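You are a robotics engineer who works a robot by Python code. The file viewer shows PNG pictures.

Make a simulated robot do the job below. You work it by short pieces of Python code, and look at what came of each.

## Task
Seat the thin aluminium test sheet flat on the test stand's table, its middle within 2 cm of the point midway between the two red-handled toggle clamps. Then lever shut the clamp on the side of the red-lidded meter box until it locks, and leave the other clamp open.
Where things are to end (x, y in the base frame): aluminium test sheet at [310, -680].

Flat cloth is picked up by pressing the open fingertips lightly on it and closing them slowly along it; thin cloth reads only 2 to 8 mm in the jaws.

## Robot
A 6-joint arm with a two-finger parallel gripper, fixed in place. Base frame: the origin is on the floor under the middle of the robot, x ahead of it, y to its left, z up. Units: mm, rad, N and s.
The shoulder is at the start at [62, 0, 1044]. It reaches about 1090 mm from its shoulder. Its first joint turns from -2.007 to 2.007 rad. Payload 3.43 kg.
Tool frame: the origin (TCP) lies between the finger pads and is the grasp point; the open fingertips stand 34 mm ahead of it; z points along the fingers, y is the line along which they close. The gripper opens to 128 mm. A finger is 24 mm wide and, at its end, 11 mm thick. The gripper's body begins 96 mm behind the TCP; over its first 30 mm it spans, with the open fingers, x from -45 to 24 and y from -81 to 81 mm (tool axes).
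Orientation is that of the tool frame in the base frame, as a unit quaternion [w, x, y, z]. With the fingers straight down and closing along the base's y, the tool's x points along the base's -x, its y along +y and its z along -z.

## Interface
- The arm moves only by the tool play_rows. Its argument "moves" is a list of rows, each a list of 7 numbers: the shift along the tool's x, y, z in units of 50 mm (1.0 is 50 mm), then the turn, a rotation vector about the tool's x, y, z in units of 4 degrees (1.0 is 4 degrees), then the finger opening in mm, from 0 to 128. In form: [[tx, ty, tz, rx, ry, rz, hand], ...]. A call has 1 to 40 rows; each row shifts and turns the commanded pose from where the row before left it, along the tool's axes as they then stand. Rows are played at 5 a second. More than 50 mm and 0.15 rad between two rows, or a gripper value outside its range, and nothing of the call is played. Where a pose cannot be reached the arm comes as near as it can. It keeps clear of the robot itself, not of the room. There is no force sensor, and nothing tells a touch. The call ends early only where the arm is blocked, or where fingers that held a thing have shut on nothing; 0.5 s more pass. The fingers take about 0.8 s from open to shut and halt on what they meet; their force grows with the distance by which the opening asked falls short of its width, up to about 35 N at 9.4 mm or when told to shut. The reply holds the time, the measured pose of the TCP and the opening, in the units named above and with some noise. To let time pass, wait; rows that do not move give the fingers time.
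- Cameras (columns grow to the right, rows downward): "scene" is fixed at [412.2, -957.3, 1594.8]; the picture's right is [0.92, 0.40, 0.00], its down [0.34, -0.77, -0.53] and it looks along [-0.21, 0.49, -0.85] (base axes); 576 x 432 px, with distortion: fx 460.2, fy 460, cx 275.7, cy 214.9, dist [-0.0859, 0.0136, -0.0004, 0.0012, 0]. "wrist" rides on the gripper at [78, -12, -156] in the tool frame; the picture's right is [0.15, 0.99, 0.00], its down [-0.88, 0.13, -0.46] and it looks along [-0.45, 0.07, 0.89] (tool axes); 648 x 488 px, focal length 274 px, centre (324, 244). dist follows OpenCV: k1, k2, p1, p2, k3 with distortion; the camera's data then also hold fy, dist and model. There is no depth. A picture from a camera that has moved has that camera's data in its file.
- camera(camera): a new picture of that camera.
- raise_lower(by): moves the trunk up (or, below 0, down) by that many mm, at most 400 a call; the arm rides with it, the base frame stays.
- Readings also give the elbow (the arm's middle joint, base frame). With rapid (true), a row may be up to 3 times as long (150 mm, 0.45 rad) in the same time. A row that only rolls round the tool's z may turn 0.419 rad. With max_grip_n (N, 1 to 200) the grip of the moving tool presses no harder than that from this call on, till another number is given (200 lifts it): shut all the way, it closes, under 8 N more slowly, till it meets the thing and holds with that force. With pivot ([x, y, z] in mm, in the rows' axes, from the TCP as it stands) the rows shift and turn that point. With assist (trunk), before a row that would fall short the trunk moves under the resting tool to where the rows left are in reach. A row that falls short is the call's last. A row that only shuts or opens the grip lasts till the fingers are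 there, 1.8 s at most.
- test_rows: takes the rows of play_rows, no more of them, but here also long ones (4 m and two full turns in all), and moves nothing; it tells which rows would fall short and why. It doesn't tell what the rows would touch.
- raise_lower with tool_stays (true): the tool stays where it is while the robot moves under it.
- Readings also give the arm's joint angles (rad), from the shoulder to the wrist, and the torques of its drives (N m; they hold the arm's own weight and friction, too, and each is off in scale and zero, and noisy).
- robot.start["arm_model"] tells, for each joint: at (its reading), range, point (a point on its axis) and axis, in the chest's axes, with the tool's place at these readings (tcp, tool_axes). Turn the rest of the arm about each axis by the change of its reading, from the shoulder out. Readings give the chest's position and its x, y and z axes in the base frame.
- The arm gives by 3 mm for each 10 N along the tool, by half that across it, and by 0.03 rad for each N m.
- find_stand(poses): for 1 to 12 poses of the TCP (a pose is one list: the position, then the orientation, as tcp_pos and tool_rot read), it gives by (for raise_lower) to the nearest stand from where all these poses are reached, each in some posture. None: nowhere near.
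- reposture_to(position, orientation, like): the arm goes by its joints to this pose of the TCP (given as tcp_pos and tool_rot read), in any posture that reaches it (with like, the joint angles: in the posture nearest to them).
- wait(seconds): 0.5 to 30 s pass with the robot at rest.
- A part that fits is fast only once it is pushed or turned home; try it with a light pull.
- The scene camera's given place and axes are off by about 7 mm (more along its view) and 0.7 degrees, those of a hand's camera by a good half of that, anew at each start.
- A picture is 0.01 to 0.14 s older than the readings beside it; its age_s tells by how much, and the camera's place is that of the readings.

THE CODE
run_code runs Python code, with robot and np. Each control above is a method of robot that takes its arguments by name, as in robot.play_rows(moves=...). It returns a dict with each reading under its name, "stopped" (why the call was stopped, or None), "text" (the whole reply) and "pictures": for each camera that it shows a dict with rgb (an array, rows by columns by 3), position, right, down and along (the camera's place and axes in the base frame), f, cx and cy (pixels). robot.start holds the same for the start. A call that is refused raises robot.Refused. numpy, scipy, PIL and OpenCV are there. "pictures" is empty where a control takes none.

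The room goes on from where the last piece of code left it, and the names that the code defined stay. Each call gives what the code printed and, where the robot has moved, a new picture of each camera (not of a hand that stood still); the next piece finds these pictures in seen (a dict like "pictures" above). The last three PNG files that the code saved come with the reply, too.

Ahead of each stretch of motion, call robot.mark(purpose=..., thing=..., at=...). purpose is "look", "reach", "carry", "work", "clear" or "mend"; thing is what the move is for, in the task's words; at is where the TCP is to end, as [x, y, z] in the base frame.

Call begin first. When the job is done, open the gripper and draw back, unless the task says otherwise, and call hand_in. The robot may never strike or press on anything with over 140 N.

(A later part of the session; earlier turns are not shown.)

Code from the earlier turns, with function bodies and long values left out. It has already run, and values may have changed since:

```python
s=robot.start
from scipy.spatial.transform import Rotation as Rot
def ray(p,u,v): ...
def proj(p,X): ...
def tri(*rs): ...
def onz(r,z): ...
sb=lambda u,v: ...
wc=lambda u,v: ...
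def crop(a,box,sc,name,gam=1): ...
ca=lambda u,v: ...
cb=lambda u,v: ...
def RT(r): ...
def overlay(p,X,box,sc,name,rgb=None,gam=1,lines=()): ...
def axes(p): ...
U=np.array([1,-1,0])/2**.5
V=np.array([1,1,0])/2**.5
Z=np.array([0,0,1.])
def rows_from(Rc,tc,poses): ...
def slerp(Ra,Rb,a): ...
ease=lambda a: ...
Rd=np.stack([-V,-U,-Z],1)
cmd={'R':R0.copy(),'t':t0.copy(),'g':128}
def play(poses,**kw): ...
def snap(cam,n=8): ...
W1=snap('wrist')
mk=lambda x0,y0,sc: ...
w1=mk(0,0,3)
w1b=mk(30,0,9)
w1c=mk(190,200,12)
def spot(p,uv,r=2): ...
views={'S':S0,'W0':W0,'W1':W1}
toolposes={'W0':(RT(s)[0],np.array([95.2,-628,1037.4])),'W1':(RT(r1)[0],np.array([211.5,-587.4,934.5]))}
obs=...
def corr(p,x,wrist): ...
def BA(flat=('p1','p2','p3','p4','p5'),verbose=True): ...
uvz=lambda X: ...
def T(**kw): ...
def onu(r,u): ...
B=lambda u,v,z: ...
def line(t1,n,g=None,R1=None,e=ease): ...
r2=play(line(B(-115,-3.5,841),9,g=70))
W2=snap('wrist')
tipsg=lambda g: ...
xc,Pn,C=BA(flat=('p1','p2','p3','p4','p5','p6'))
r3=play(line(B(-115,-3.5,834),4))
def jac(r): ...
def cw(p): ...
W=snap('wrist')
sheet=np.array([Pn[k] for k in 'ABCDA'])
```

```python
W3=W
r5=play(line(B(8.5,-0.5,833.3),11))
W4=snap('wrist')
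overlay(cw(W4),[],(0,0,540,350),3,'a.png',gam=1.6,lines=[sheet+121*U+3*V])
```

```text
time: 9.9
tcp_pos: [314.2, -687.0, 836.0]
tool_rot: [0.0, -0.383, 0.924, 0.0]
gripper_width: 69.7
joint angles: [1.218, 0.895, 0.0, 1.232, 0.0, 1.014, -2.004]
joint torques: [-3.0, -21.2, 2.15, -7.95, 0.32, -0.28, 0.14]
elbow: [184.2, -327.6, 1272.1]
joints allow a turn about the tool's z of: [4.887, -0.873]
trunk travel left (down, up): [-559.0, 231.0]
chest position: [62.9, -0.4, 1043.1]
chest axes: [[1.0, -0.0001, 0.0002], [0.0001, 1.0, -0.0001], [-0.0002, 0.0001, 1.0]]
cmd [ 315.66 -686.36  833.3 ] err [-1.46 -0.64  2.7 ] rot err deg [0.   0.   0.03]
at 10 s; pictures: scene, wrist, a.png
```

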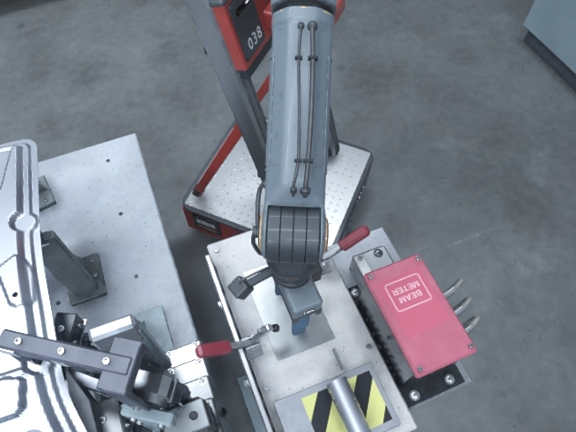

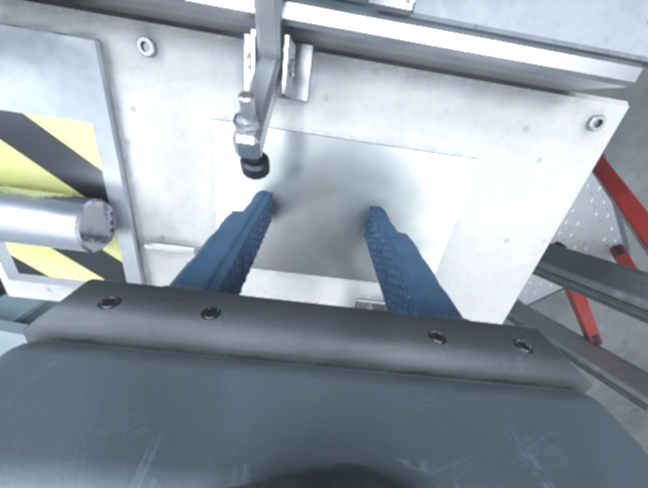

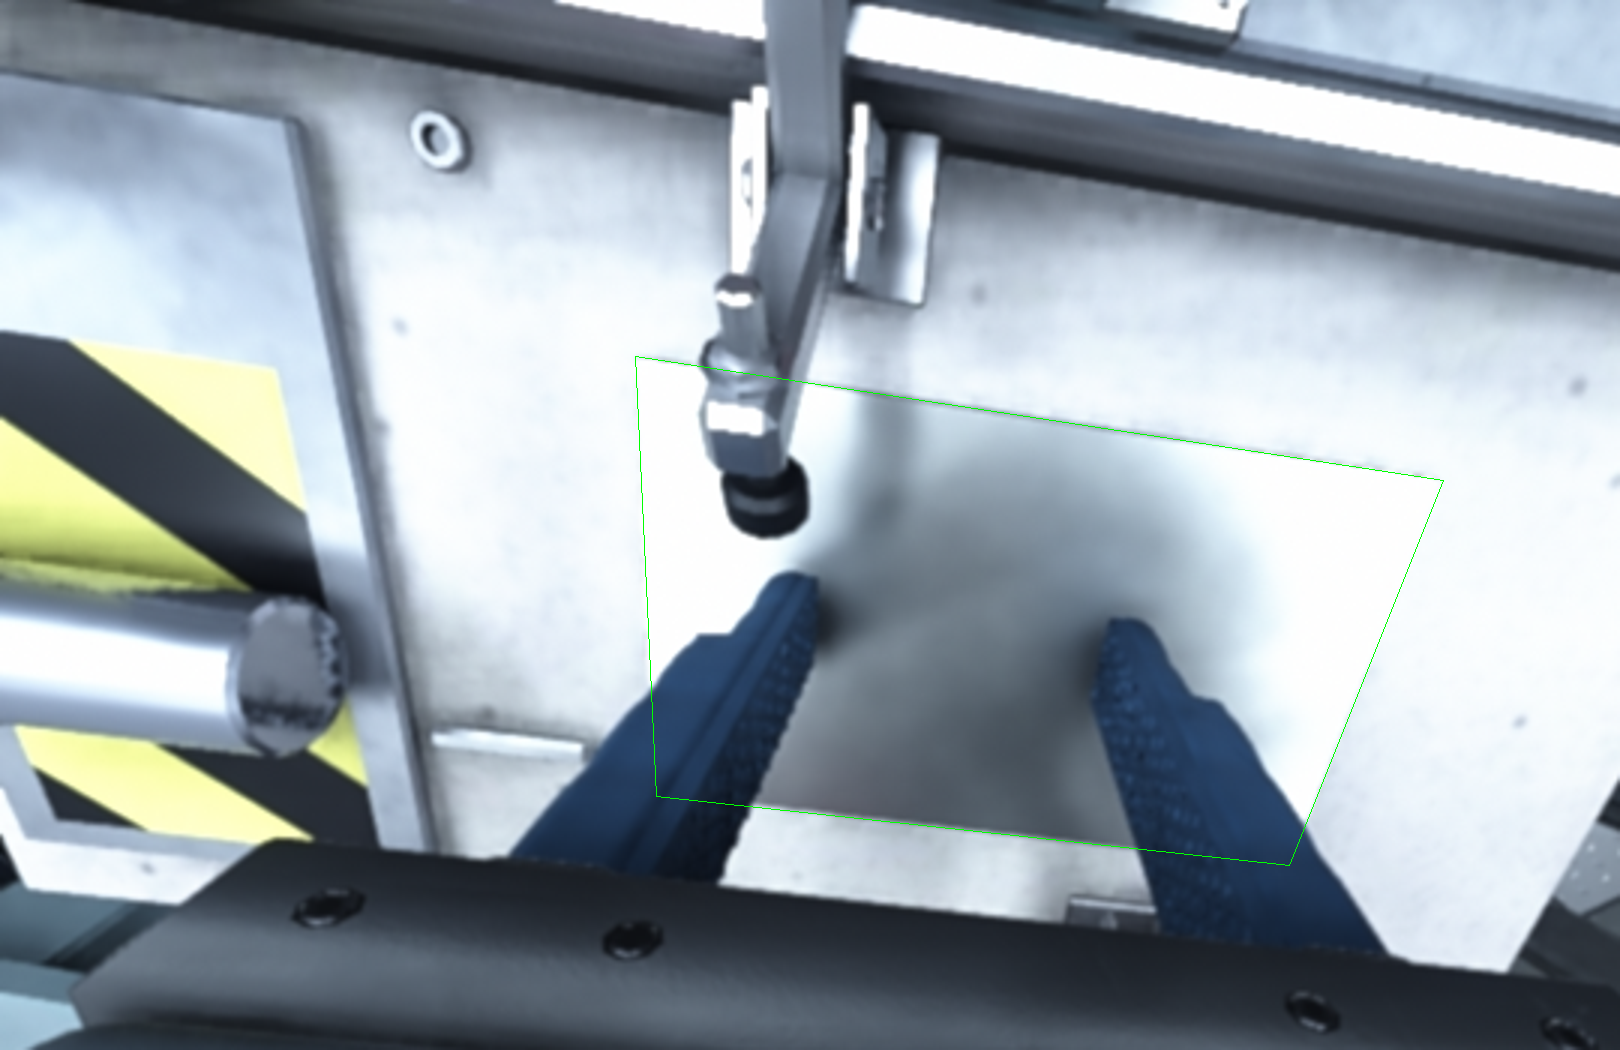

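```python
print('pad2',[uvz(tri(ray(cw(W3),*w1(247,428)),ray(cw(W4),*w1(766,497)),ray(C['S'],*cb(1225,322)))[0])])
print('pin2',uvz(tri(ray(cw(W3),*w1(399,133)),ray(cw(W4),*w1(876,203)),ray(C['W2'],*w1(153,100)))[0]))
def clampmodel(u0,sg,th,v0=87.3,z0=824.4):
    th=np.radians(th);H=B(u0,sg*v0,z0);h=sg*np.sin(th)*V+np.cos(th)*Z;a=-sg*np.cos(th)*V+np.sin(th)*Z
    def box(h0,h1,a0,a1,w):
        L=[[H+h*x+a*y+U*ww for x,y in[(h0,a0),(h1,a0),(h1,a1),(h0,a1),(h0,a0)]] for ww in(-w,w)]
        return L+[[L[0][i],L[1][i]] for i in range(4)]
    return box(46,110,-6,6,9)+[[H,H+h*46],[H-11*U,H+11*U],[H,H+a*58],[H+a*52-h*22,H+a*52+h*18]]
overlay(C['S'],[],(190,215,385,375),8,'a.png',lines=clampmodel(-54.5,1,54.5)+clampmodel(45.3,-1,54.5))
def Rtilt(al): return Rot.from_rotvec(-U*np.radians(al)).as_matrix()@Rd
print(Rtilt(28)[:,2]@V, Rtilt(28))
from scipy.interpolate import PchipInterpolator as PC
ks=[0,.2,.45,.7,1]
path=PC(ks,np.array([[8.5,-.5,833.3,0],[6,-.5,880,0],[-25,8,933,3],[-50,80,952,14],[-54.5,165,950,25]]))
poses=[]
for a in np.linspace(0,1,15)[1:]:
    p=path(ease(a));poses.append((Rtilt(p[3]),B(*p[:3]),70));print(p)
H=B(-54.5,87.3,824.4)
def grip(th,r=88): return (Rtilt(th-26.5),H+r*(np.sin(np.radians(th))*V+np.cos(np.radians(th))*Z))
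print(robot.test_rows(moves=rows_from(cmd['R'],cmd['t'],poses+[(*grip(th),70) for th in np.linspace(54.5,-5,12)]))['text'])
```

```text
pad2 [array([ 45.69, -42.91, 857.03])]
pin2 [ 36.52 -87.66 821.53]
-0.46947156278589075 [[-0.62 -0.71 -0.33]
 [-0.62  0.71 -0.33]
 [ 0.47 -0.   -0.88]]
[  8.48  -0.5  836.83   0.  ]
[  8.28  -0.5  846.63   0.  ]
[  7.54  -0.5  861.37   0.  ]
[  6.04  -0.5  879.61   0.  ]
[ -1.88   0.79 901.93   0.51]
[-17.45   4.84 924.53   1.97]
[-30.93  15.15 938.56   4.43]
[-43.56  48.15 948.46   9.47]
[-50.22  82.42 952.    14.34]
[-52.39 108.99 951.92  17.98]
[-53.71 131.72 951.55  20.94]
[-54.32 149.42 950.92  23.14]
[-54.49 160.9  950.28  24.52]
[-54.5 165.  950.   25. ]
every row is in reach
at 10 s; pictures: scene, wrist, a.png
```

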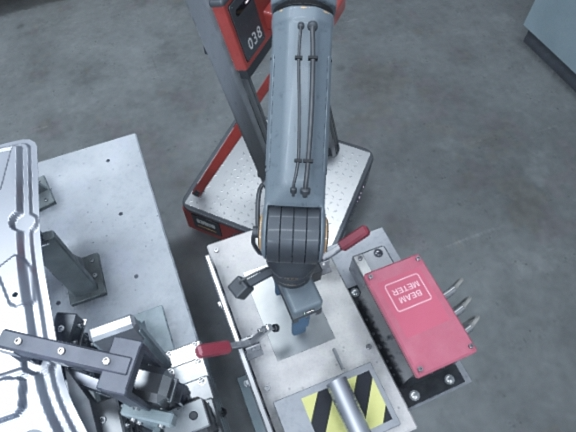

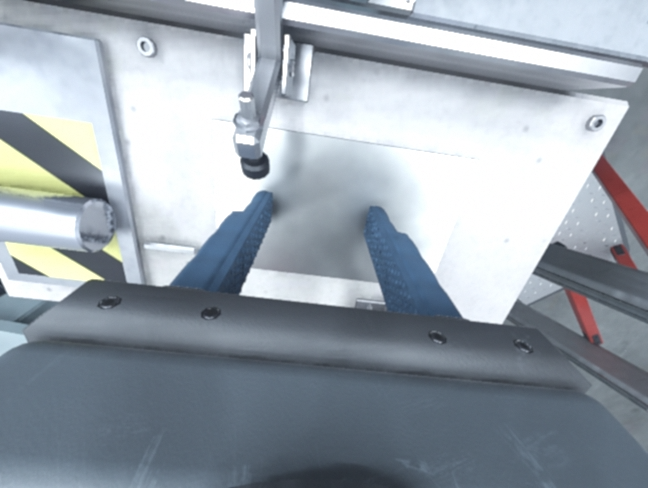

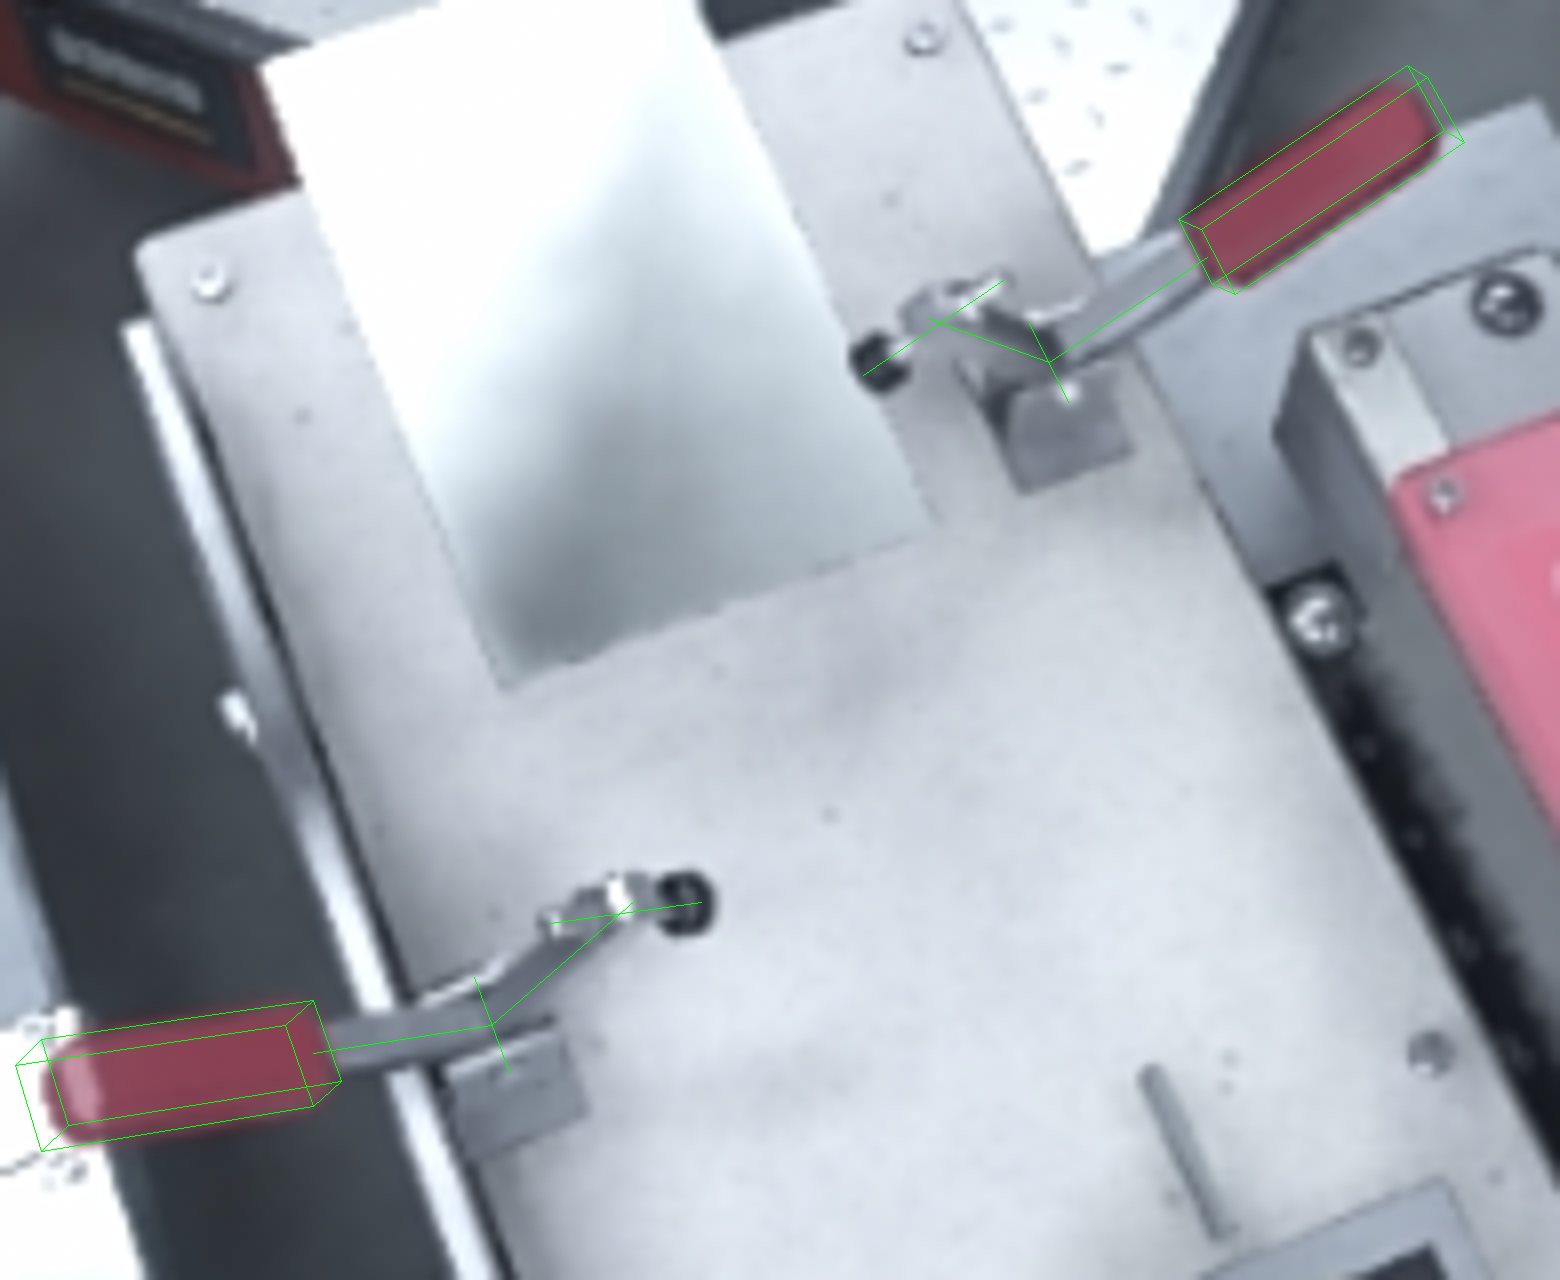

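```python
path=PC(ks,np.array([[8.5,-.5,833.3,0],[6,-.5,880,0],[-25,10,934,3],[-50,90,954,15],[-54.5,186,940,28]]))
poses=[]
for a in np.linspace(0,1,16)[1:]:
    p=path(ease(a));poses.append((Rtilt(p[3]),B(*p[:3]),70 if a<.5 else 52))
robot.mark(purpose='reach',thing='toggle clamp on the side of the red-lidded meter box',at=grip(54.5)[1].tolist())
r6=play(poses)
W5=snap('wrist');S5=snap('scene')
sheet2=sheet+121*U+3*V
overlay(cw(W5),[],(100,0,480,320),4,'a.png',gam=1.3,lines=[sheet2]+clampmodel(-54.5,1,54.5))
overlay(C['S'],[],(190,215,385,375),8,'b.png',S5['rgb'],lines=[sheet2])
```

```text
time: 13.3
tcp_pos: [403.2, -511.4, 940.0]
tool_rot: [-0.225, -0.372, 0.896, -0.093]
gripper_width: 52.0
joint angles: [0.787, 0.522, 0.0, 1.71, -0.597, 1.0, -1.222]
joint torques: [-0.93, -19.19, 2.24, -9.07, -0.91, -0.15, 0.08]
elbow: [235.2, -173.9, 1386.1]
joints allow a turn about the tool's z of: [4.189, -1.745]
trunk travel left (down, up): [-559.0, 231.0]
chest position: [63.1, -0.5, 1043.0]
chest axes: [[1.0, 0.0, 0.0], [0.0, 1.0, 0.0001], [0.0, -0.0001, 1.0]]
cmd [ 402.98 -509.94  940.  ] err [ 0.22 -1.46  0.  ] rot err deg [-0.09  0.15  0.08]
at 13 s; pictures: scene, wrist, a.png, b.png
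```

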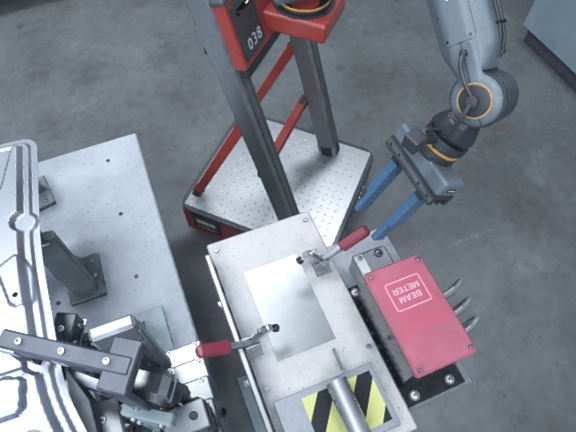

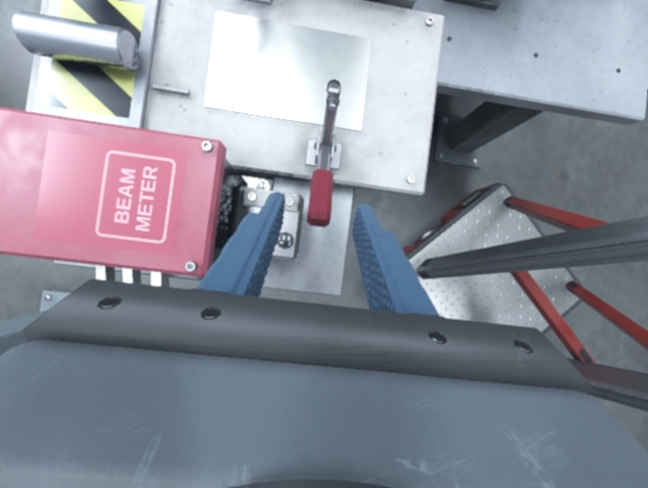

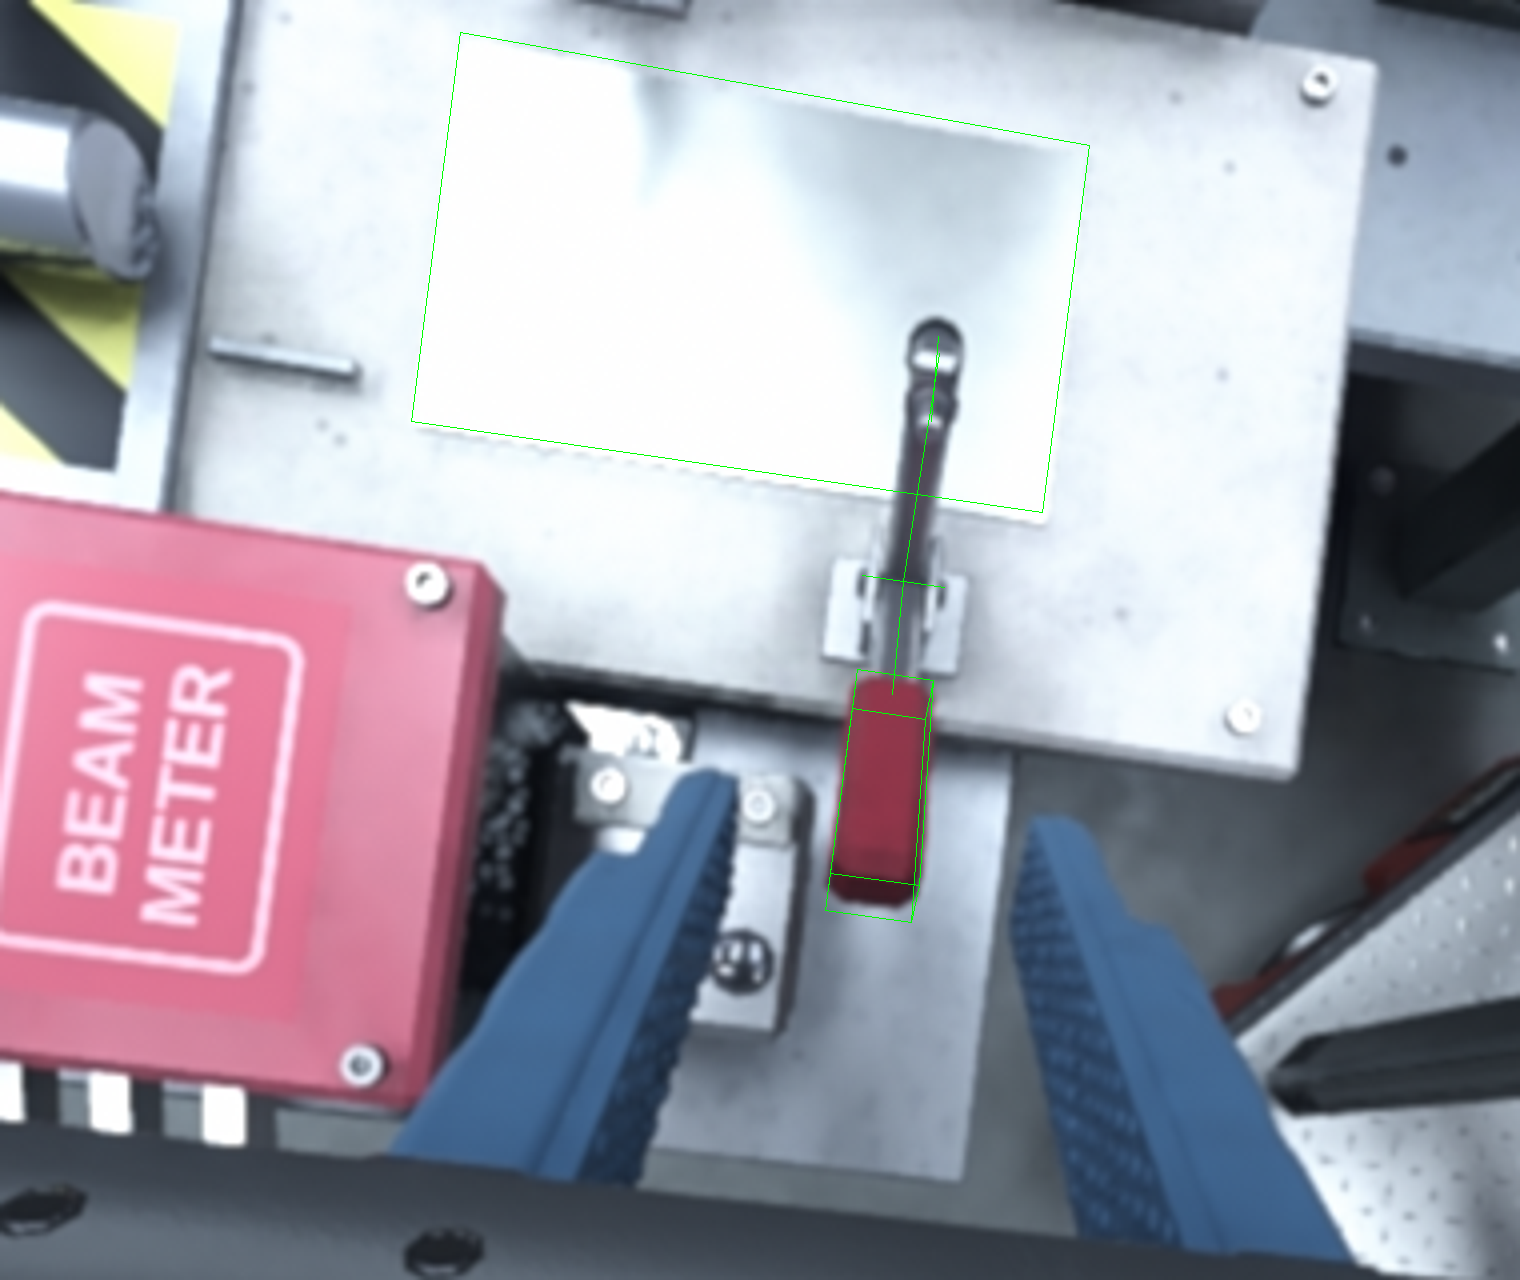

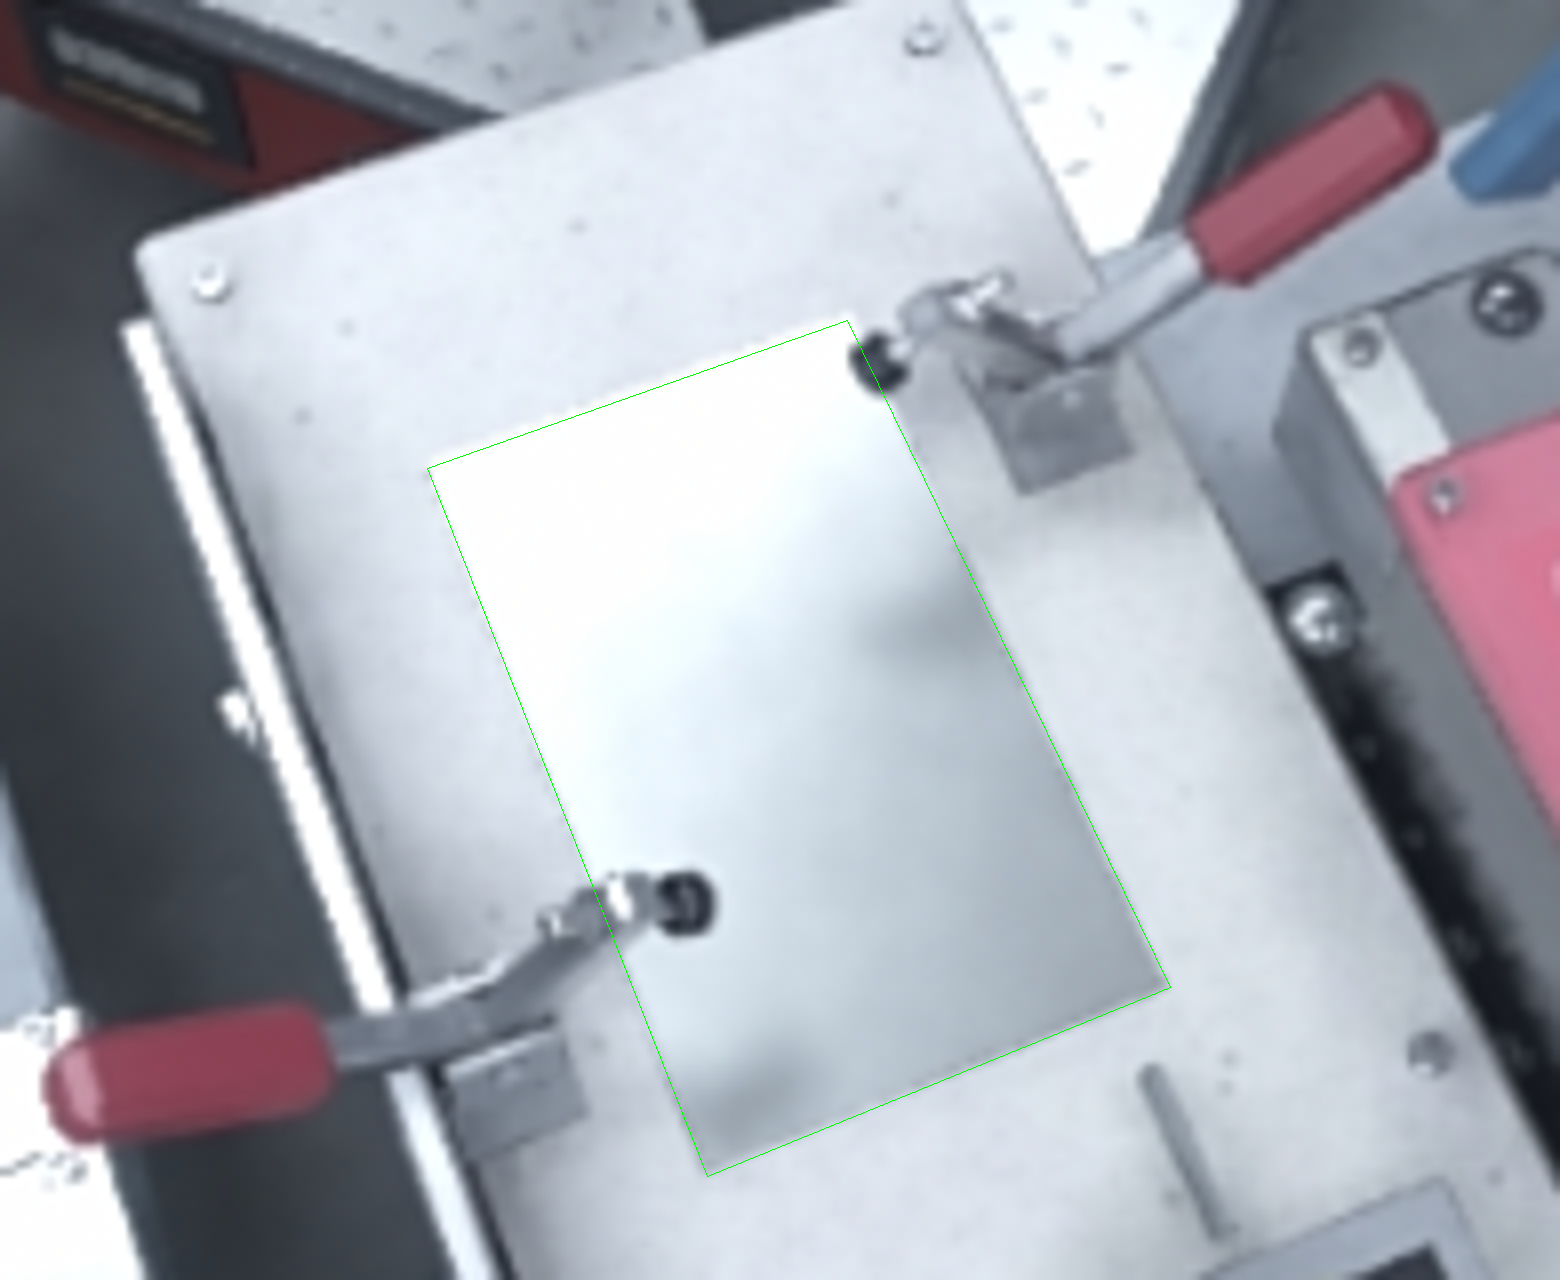

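```python
w5=mk(100,0,4);s5=mk(190,215,8)
views['W5']=W5;views['W4']=W4;views['W3']=W3
for n,uv in {'s1':(1319,84),'s2':(1244,717),'pad1':(935,348)}.items(): obs[n]['W5']=w5(*uv)
for n,uv in {'p1':(1176,97),'p4':(1230,167),'p2':(1122,613),'p5':(727,15)}.items(): obs[n]['W5']=spot(W5,w5(*uv))
obs['p7']={'S':spot(S5,s5(577,224)),'W5':spot(W5,w5(1222,374)),'W4':spot(W4,w1(1519,721))}
for n,uv in {'p1':(1578,384),'p5':(979,294)}.items(): obs[n]['W4']=spot(W4,w1(*uv))
for n,uv in {'s4':(436,139),'pad2':(766,497),'pin2':(876,203)}.items(): obs[n]['W4']=w1(*uv)
for n,uv in {'p1':(1219,336),'p4':(1277,436),'p5':(584,237),'p6':(408,272),'p3':(580,603)}.items(): obs[n]['W3']=spot(W3,w1(*uv))
for n,uv in {'s1':(1431,317),'pad2':(247,428),'pin2':(399,133)}.items(): obs[n]['W3']=w1(*uv)
obs['lid']={'S':s5(1443,495),'W5':w5(426,583)}
obs['blk']={'S':s5(1360,346),'W5':w5(759,805)}
obs['pin1']={'S':s5(1070,396),'W5':w5(862,587)}
obs['sp1']={'S':ca(425,490),'W1':w1c(372,835),'W5':w5(931,418)}
xc,Pn,C=BA(flat=('p1','p2','p3','p4','p5','p6','p7'))
for n in Pn: print(n,uvz(Pn[n]))
print(T(S=ca(1160,190),W5=w5(874,885)),T(S=ca(785,440),W5=w5(893,692)))
```

```text
cost 52.897050196068975 137 [-0.46 -3.25 -8.62 -0.78 -0.23  0.18  1.23  5.24  2.4  -0.22  0.23  0.18
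 -0.08  0.03 -0.24 -0.04 -0.03 -0.04 -0.71  0.03  0.36 -0.03 -0.03 -0.05
  0.65 -0.47  0.15  0.04  0.05  0.02 -0.08  0.03 -0.21  0.06 -0.01 -0.
  0.75 -0.03 -0.29 -0.    0.09  0.1  -0.15  0.3  -0.03 -0.   -0.01 -0.02]
A [ 117.8  -569.7   800.19] [0.44 0.51 0.88] {'S': [-0.2, -0.4], 'W0': [0.0, 0.2], 'W1': [0.0, -0.2], 'W2': [-0.1, 0.0]}
B [ 194.42 -493.37  800.25] [0.53 0.62 0.89] {'S': [-0.1, 0.4], 'W0': [0.6, -0.2], 'W1': [-0.3, -0.0]}
C [ 322.72 -617.58  800.22] [0.71 0.67 0.88] {'S': [-0.1, 0.2], 'W0': [0.2, 0.0]}
D [ 245.55 -696.38  800.19] [0.45 0.4  0.88] {'S': [-0.6, -0.3], 'W0': [0.2, -0.6], 'W1': [-0.8, 0.1], 'W2': [0.1, 0.2]}
s1 [ 135.42 -629.9   800.81] [0.39 0.42 0.82] {'S': [0.1, 0.0], 'W0': [-0.2, 0.3], 'W1': [0.3, -0.0], 'W2': [-0.2, -0.2], 'W5': [0.2, 0.2], 'W3': [0.0, 0.1]}
s2 [ 269.24 -495.48  800.23] [0.48 0.5  0.9 ] {'S': [-0.2, -0.1], 'W0': [-0.1, 0.2], 'W1': [0.1, -0.1], 'W5': [-0.1, 0.1]}
s3 [ 468.38 -693.58  800.51] [0.88 0.57 0.99] {'S': [-0.2, 0.4], 'W1': [0.2, -0.0], 'W2': [-0.1, 0.2]}
s4 [ 334.07 -827.83  801.46] [0.64 0.61 1.02] {'S': [0.1, -0.1], 'W0': [-0.5, 0.8], 'W1': [0.5, 0.1], 'W4': [-0.1, -0.2]}
p1 [ 172.18 -652.56  798.64] [0.34 0.36 0.65] {'S': [0.2, -0.1], 'W0': [0.1, 0.4], 'W1': [-0.1, -0.1], 'W2': [0.1, -0.1], 'W5': [0.1, -0.0], 'W4': [0.1, 0.1], 'W3': [-0.0, -0.1]}
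p2 [ 279.46 -541.41  798.69] [0.38 0.38 0.65] {'S': [-0.0, 0.1], 'W0': [-0.0, 0.3], 'W1': [0.0, -0.1], 'W2': [0.2, -0.1], 'W5': [-0.0, 0.1]}
p3 [ 326.68 -693.93  798.7 ] [0.43 0.39 0.66] {'S': [0.2, 0.1], 'W1': [0.0, -0.0], 'W2': [0.1, 0.0], 'W3': [-0.0, -0.1]}
p4 [ 171.44 -627.03  798.68] [0.34 0.37 0.65] {'W0': [-0.4, -0.8], 'W1': [-0.1, 0.3], 'W2': [-0.1, 0.2], 'W5': [0.0, -0.1], 'W3': [0.0, 0.0]}
p5 [ 266.87 -745.24  798.69] [0.4  0.39 0.65] {'S': [0.4, 0.0], 'W1': [-0.0, -0.1], 'W2': [0.1, 0.0], 'W5': [-0.2, -0.0], 'W4': [0.1, -0.0], 'W3': [0.0, -0.1]}
pad2 [ 312.54 -742.51  856.27] [0.48 0.41 0.75] {'S': [0.2, -0.1], 'W1': [-0.0, 0.2], 'W4': [0.1, -0.5], 'W3': [-0.1, 0.3]}
pad1 [ 302.11 -611.45  856.7 ] [0.41 0.41 0.73] {'S': [-0.4, 0.2], 'W1': [-0.1, 0.1], 'W5': [0.1, 0.1]}
p6 [ 300.53 -762.59  798.68] [0.47 0.44 0.66] {'W1': [0.1, 0.1], 'W2': [-0.1, -0.1], 'W3': [0.0, 0.0]}
pin2 [ 273.4  -766.99  822.78] [0.45 0.44 0.78] {'W1': [-0.1, -0.6], 'W0': [0.4, -0.2], 'W2': [0.1, -0.2], 'W4': [-0.0, 0.5], 'W3': [-0.1, 0.1]}
p7 [ 211.36 -579.44  798.68] [0.37 0.41 0.65] {'S': [0.0, 0.1], 'W5': [-0.0, 0.0], 'W4': [0.0, 0.0]}
lid [ 427.92 -613.8   902.  ] [0.48 0.63 1.04] {'S': [0.1, 0.0], 'W5': [0.0, -0.0]}
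blk [ 399.99 -553.98  837.81] [0.52 0.54 1.51] {'S': [0.0, 0.0], 'W5': [0.0, -0.0]}
pin1 [ 341.96 -585.82  823.3 ] [0.58 0.54 1.36] {'S': [0.2, 0.2], 'W5': [0.1, -0.1]}
sp1 [ 322.26 -591.23  878.95] [0.41 0.41 0.7 ] {'S': [-0.2, -0.3], 'W1': [0.0, -0.0], 'W5': [-0.2, 0.1]}
A [-213.9   -57.91  800.19]
B [-213.69   50.24  800.25]
C [-35.14  53.13 800.22]
D [-33.99 -57.15 800.19]
s1 [-158.87  -88.02  800.81]
s2 [-159.3   101.65  800.23]
s3 [121.6  102.39 800.51]
s4 [121.55 -87.51 801.46]
p1 [-116.86  -78.05  798.64]
p2 [-119.6    76.4   798.69]
p3 [ 21.64   1.95 798.7 ]
p4 [-135.44  -60.52  798.68]
p5 [ 15.63 -76.63 798.69]
pad2 [ 46.   -42.41 856.27]
pad1 [-54.05  42.9  856.7 ]
p6 [ 51.7  -65.1  798.68]
pin2 [ 35.63 -87.39 822.78]
p7 [-140.86    1.36  798.68]
lid [ 36.57 130.2  902.  ]
blk [-25.48 152.74 837.81]
pin1 [-44.    89.19 823.3 ]
sp1 [-54.1   71.44 878.95]
(array([-54.22, 174.05, 888.38]), [0.3, 0.3]) (array([-54.02, 124.81, 854.64]), [0.5, 0.5])
at 13 s; pictures: none, as the robot has not moved
```

```python
H=B(-54.2,88.6,823.6)
def grip(th,r=98): return (Rtilt(th-21.7),H+r*(np.sin(np.radians(th))*V+np.cos(np.radians(th))*Z))
Rg,tg=grip(52.7)
robot.mark(purpose='reach',thing='toggle clamp on the side of the red-lidded meter box',at=tg.tolist())
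r7=play(line(tg,7,g=40,R1=Rg)+[(Rg,tg,0)])
W6=snap('wrist')
overlay(cw(W6),[],(150,0,480,320),4,'a.png',gam=1.0,lines=clampmodel(-54.2,1,52.7,88.6,823.4))
```

```text
time: 15.8
tcp_pos: [387.2, -523.6, 882.4]
tool_rot: [-0.248, -0.368, 0.89, -0.101]
gripper_width: 19.6
joint angles: [0.803, 0.611, 0.0, 1.742, -0.709, 0.916, -1.108]
joint torques: [-2.91, -19.49, 2.19, -10.61, -1.09, -0.88, 0.1]
elbow: [252.4, -194.9, 1365.9]
joints allow a turn about the tool's z of: [4.014, -1.92]
trunk travel left (down, up): [-559.0, 231.0]
chest position: [63.0, -0.4, 1043.0]
chest axes: [[1.0, 0.0, 0.0001], [0.0, 1.0, 0.0], [-0.0001, 0.0, 1.0]]
cmd [ 389.45 -523.9   882.99] err [-2.25  0.3  -0.59] rot err deg [ 0.06  0.17 -0.12]
at 16 s; pictures: scene, wrist, a.png
```

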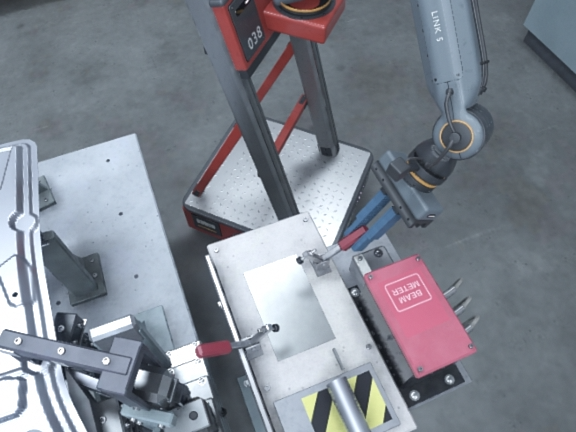

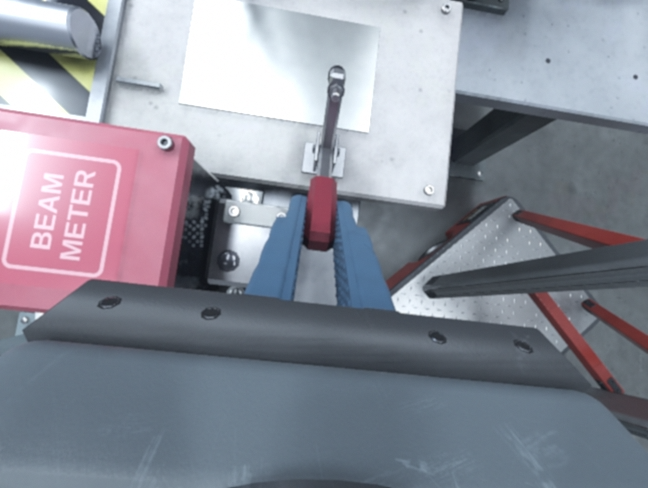

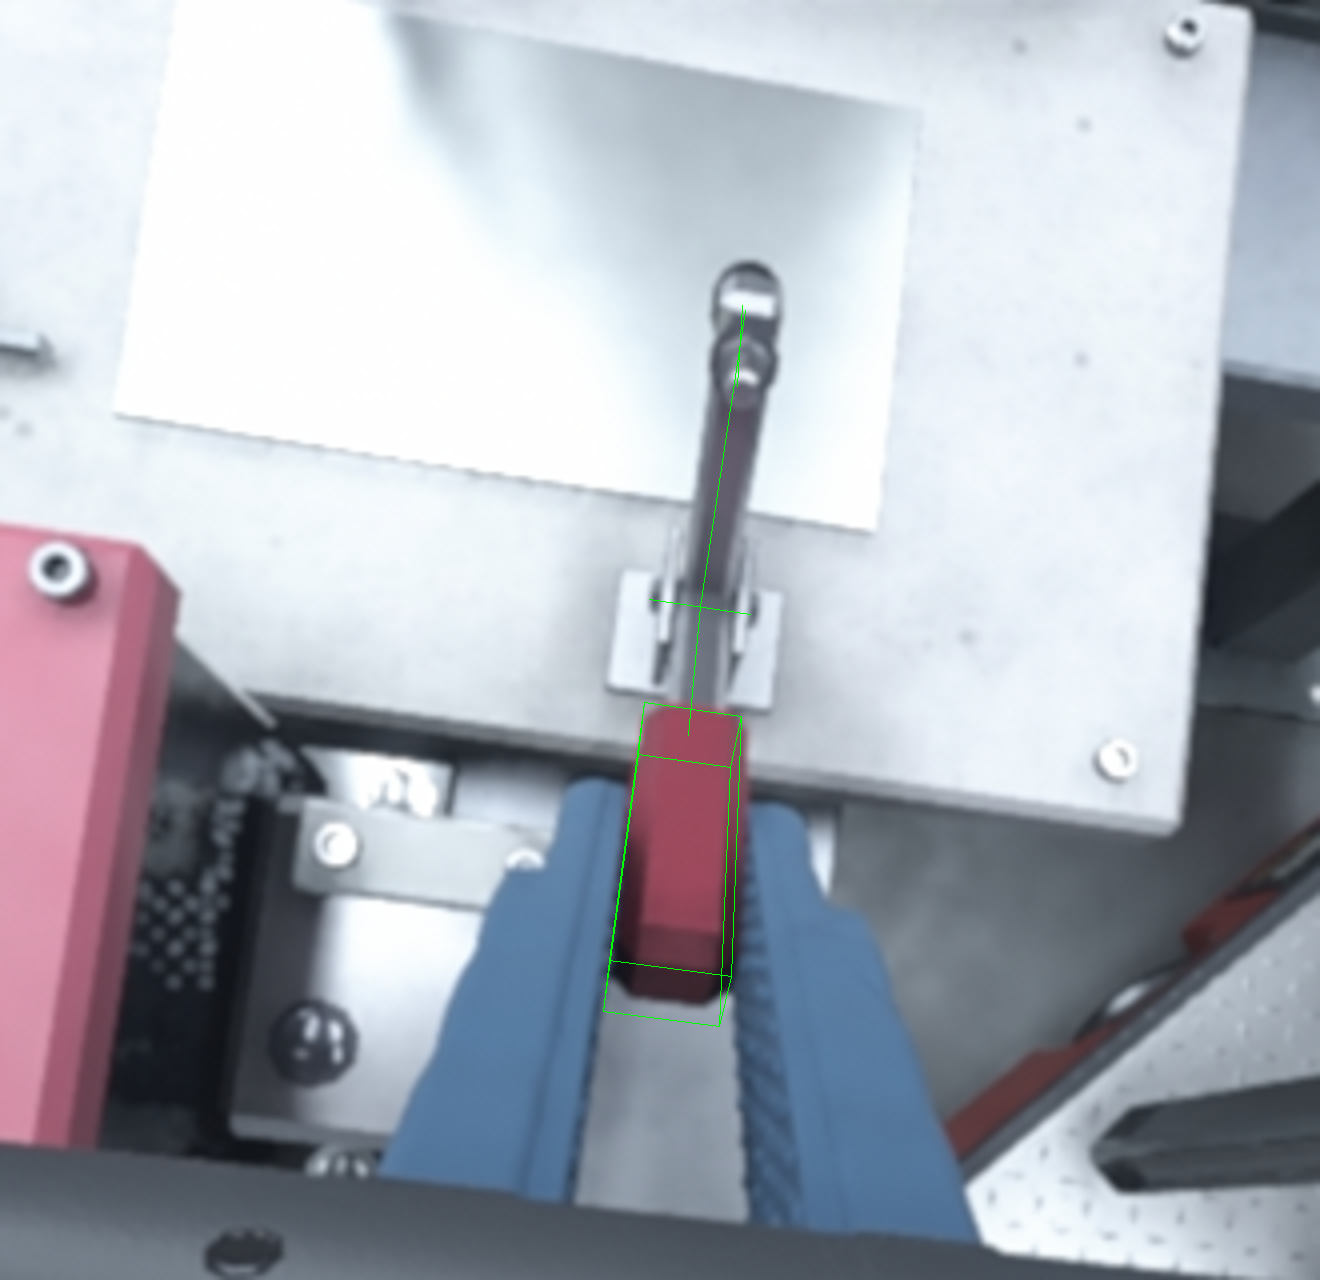

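```python
H=B(-55.2,88.2,823.8)
def arc(a,b,n): return [(*grip(a+(b-a)*ease(x)),0) for x in np.linspace(0,1,n+1)[1:]]
robot.mark(purpose='work',thing='toggle clamp on the side of the red-lidded meter box',at=grip(0)[1].tolist())
r8=play(arc(52.7,0,16))
def rep(r):
    R,t=RT(r);d=t-H;print('uvz',uvz(t),'theta',np.degrees(np.arctan2(d@V,d@Z)),'r',np.hypot(d@V,d@Z));print('J per N along -V, Z, U',jac(r)@(-V),jac(r)@Z,jac(r)@U)
rep(r8)
W7=snap('wrist');S7=snap('scene')
overlay(cw(W7),[],(150,0,480,320),4,'a.png',gam=1.0,lines=clampmodel(-55,1,0,88.4,823.4))
overlay(C['S'],[],(260,200,380,320),10,'b.png',S7['rgb'],lines=clampmodel(-54.2,1,0,88.4,823.4))
```

```text
time: 19.3
tcp_pos: [330.4, -581.1, 923.7]
tool_rot: [0.174, -0.375, 0.908, 0.072]
gripper_width: 19.6
joint angles: [1.265, 0.688, 0.0, 1.436, 0.354, 1.218, -2.208]
joint torques: [-5.53, -21.17, 1.96, -7.9, 1.89, 0.13, 0.14]
elbow: [150.5, -282.2, 1341.4]
joints allow a turn about the tool's z of: [5.061, -0.698]
trunk travel left (down, up): [-559.0, 231.0]
chest position: [62.8, -0.7, 1043.1]
chest axes: [[1.0, -0.0006, 0.0002], [0.0006, 1.0, 0.0002], [-0.0002, -0.0002, 1.0]]
cmd [ 333.33 -578.6   921.8 ] err [-2.93 -2.5   1.9 ] rot err deg [ 0.01  0.01 -0.12]
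uvz [-55.51  84.36 923.7 ] theta -2.202514155945484 r 99.97385758879216
J per N along -V, Z, U [ 0.6  -0.06  0.   -0.19 -0.18 -0.14 -0.  ] [ 0.   -0.64  0.   -0.34  0.07  0.05  0.  ] [-0.22 -0.11  0.   -0.37  0.14 -0.2  -0.  ]
at 19 s; pictures: scene, wrist, a.png, b.png
```

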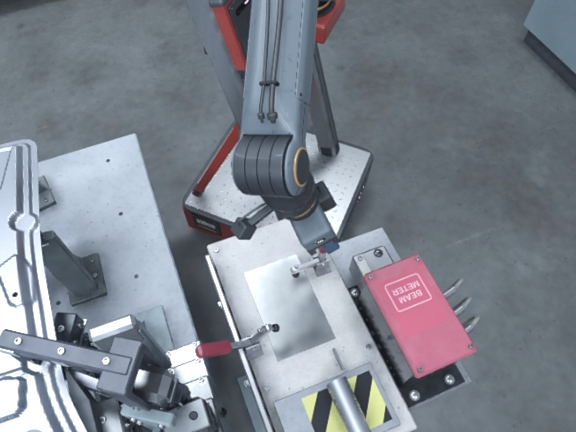

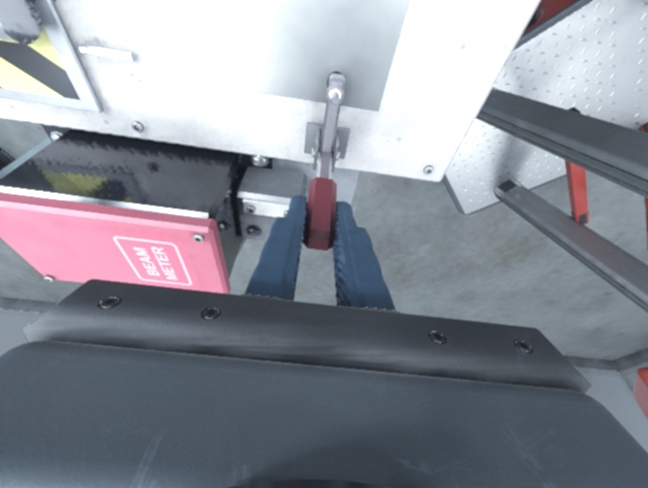

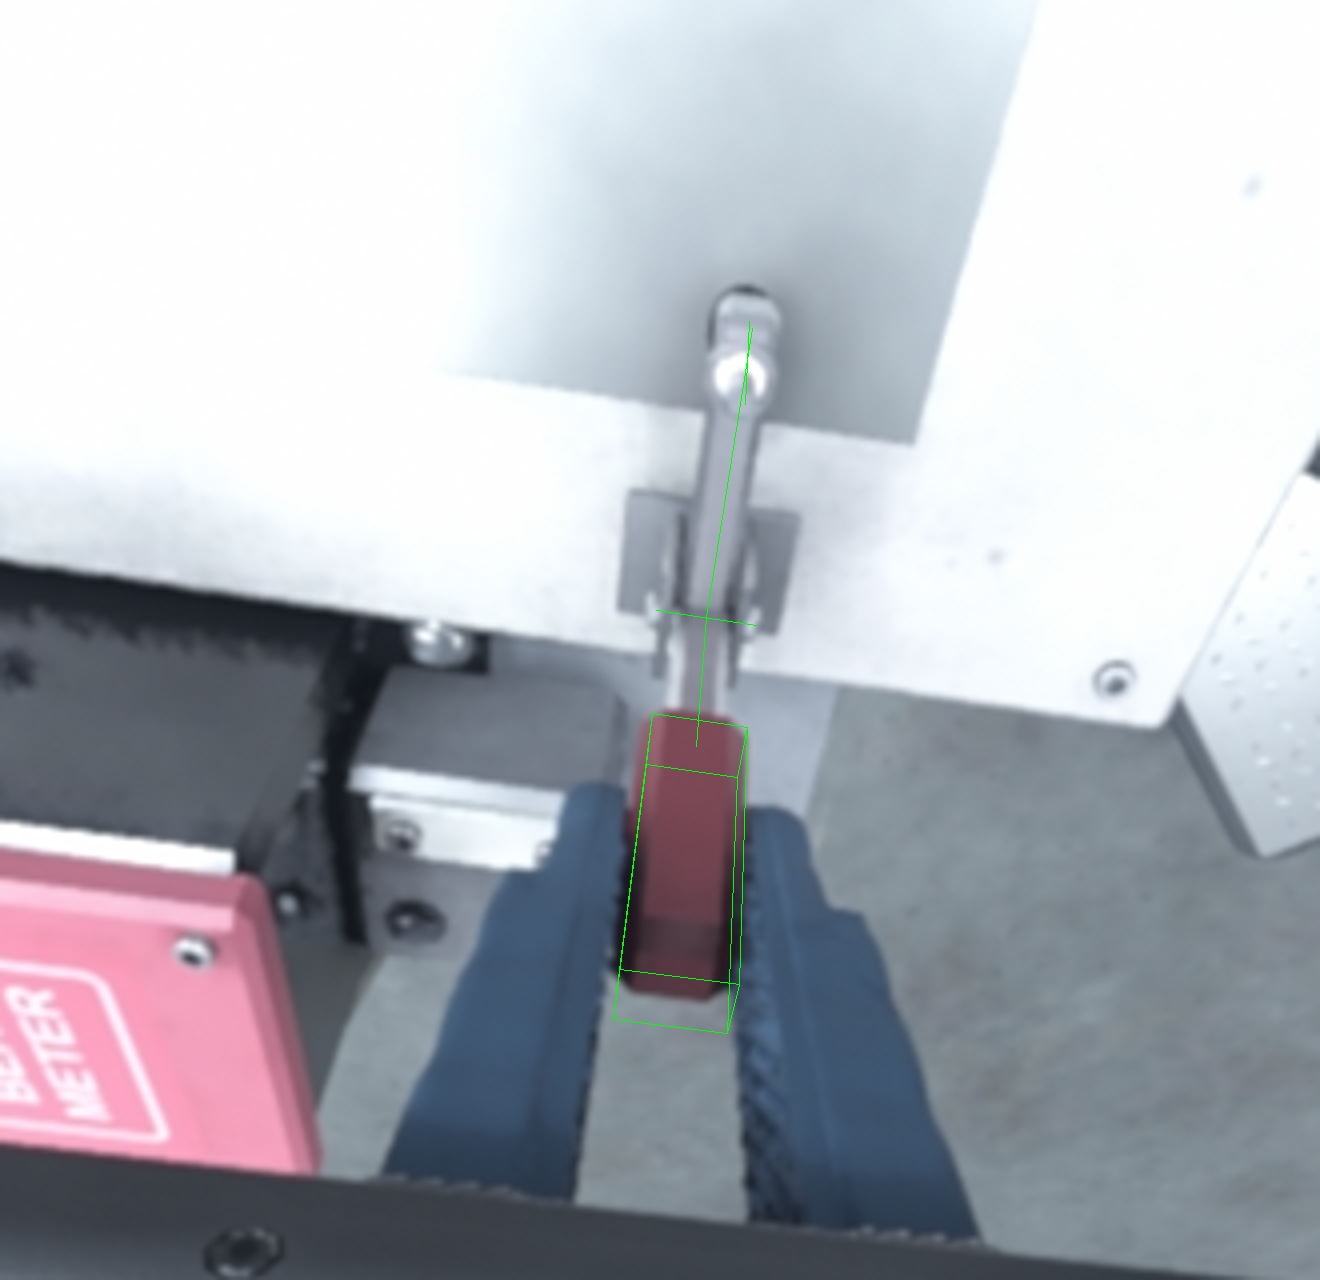

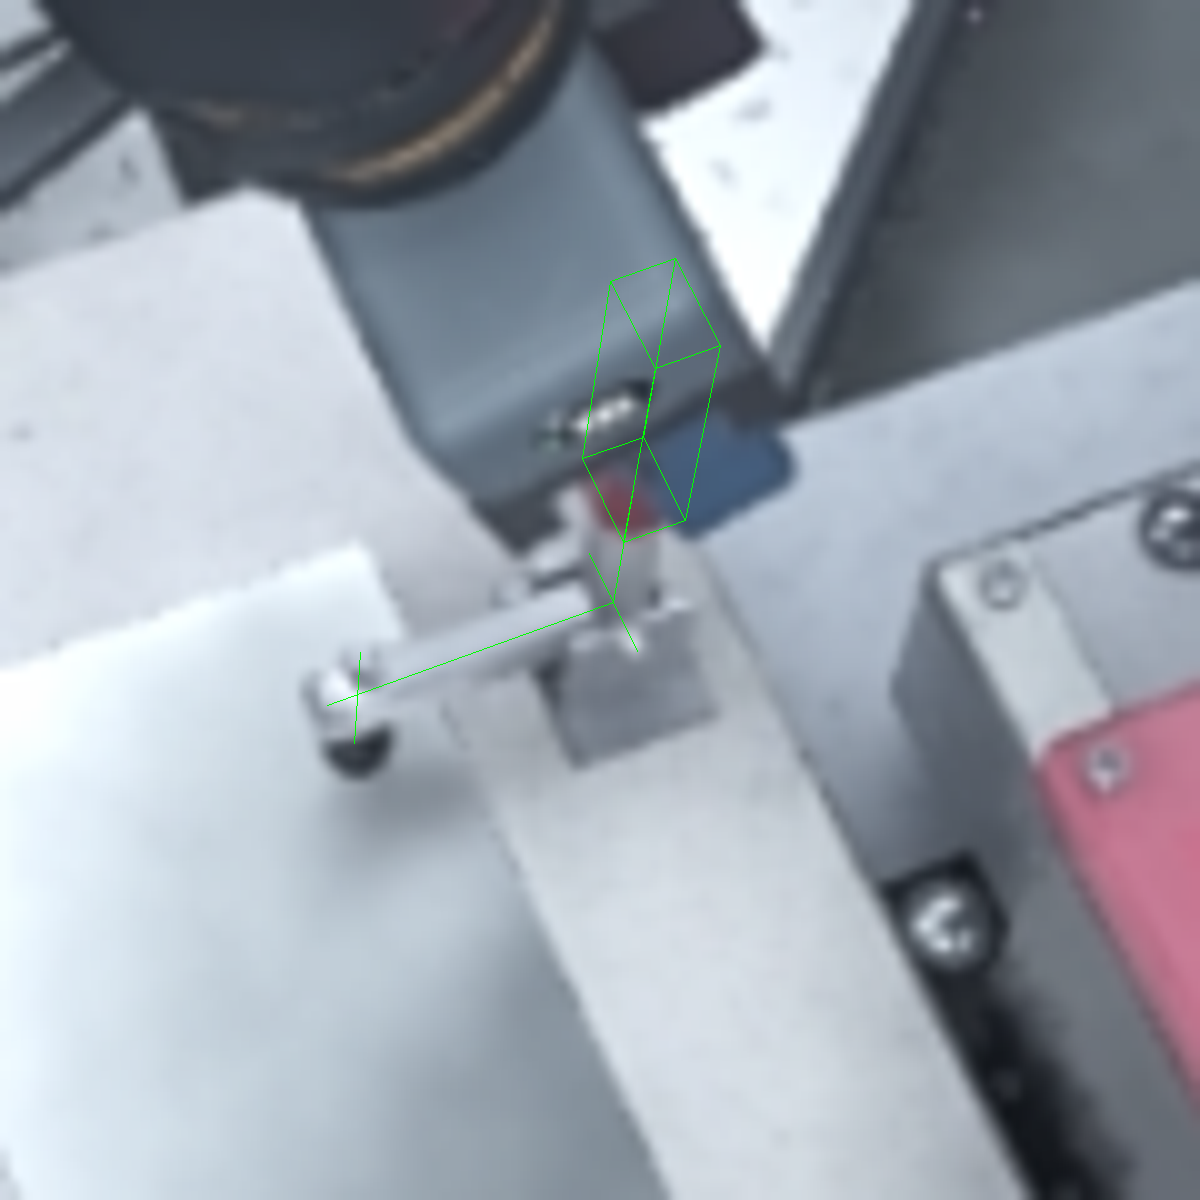

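```python
H=B(-55.2,88.2,824.8)
robot.mark(purpose='work',thing='toggle clamp on the side of the red-lidded meter box',at=grip(-2.5)[1].tolist())
r9=play(arc(0,-4.5,4));rep(r9)
W8=snap('wrist');S8=snap('scene')
overlay(cw(W8),[],(150,0,480,320),4,'a.png',gam=1.0,lines=clampmodel(-55,1,0,88.4,823.4))
overlay(C['S'],[],(260,200,380,320),10,'b.png',S8['rgb'],lines=clampmodel(-54.2,1,0,88.4,823.4))
```

```text
time: 20.4
tcp_pos: [330.4, -580.6, 921.9]
tool_rot: [0.204, -0.373, 0.901, 0.085]
gripper_width: 19.6
joint angles: [1.29, 0.714, 0.0, 1.408, 0.407, 1.269, -2.244]
joint torques: [5.76, -22.62, 2.03, -12.18, -1.92, -1.02, 0.08]
elbow: [145.5, -294.9, 1333.6]
joints allow a turn about the tool's z of: [5.236, -0.698]
trunk travel left (down, up): [-559.0, 231.0]
chest position: [63.5, -0.2, 1043.0]
chest axes: [[1.0, 0.0013, -0.0003], [-0.0013, 1.0, -0.0002], [0.0003, 0.0002, 1.0]]
cmd [ 327.9  -584.04  922.5 ] err [ 2.5   3.44 -0.6 ] rot err deg [-0.43  0.51 -0.01]
uvz [-55.86  84.71 921.9 ] theta -2.057637024431317 r 97.16264911519976
J per N along -V, Z, U [ 0.6  -0.06  0.   -0.2  -0.17 -0.14 -0.  ] [ 0.   -0.63  0.   -0.33  0.08  0.07  0.  ] [-0.22 -0.11  0.   -0.36  0.15 -0.2   0.  ]
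at 20 s; pictures: scene, wrist, a.png, b.png
```

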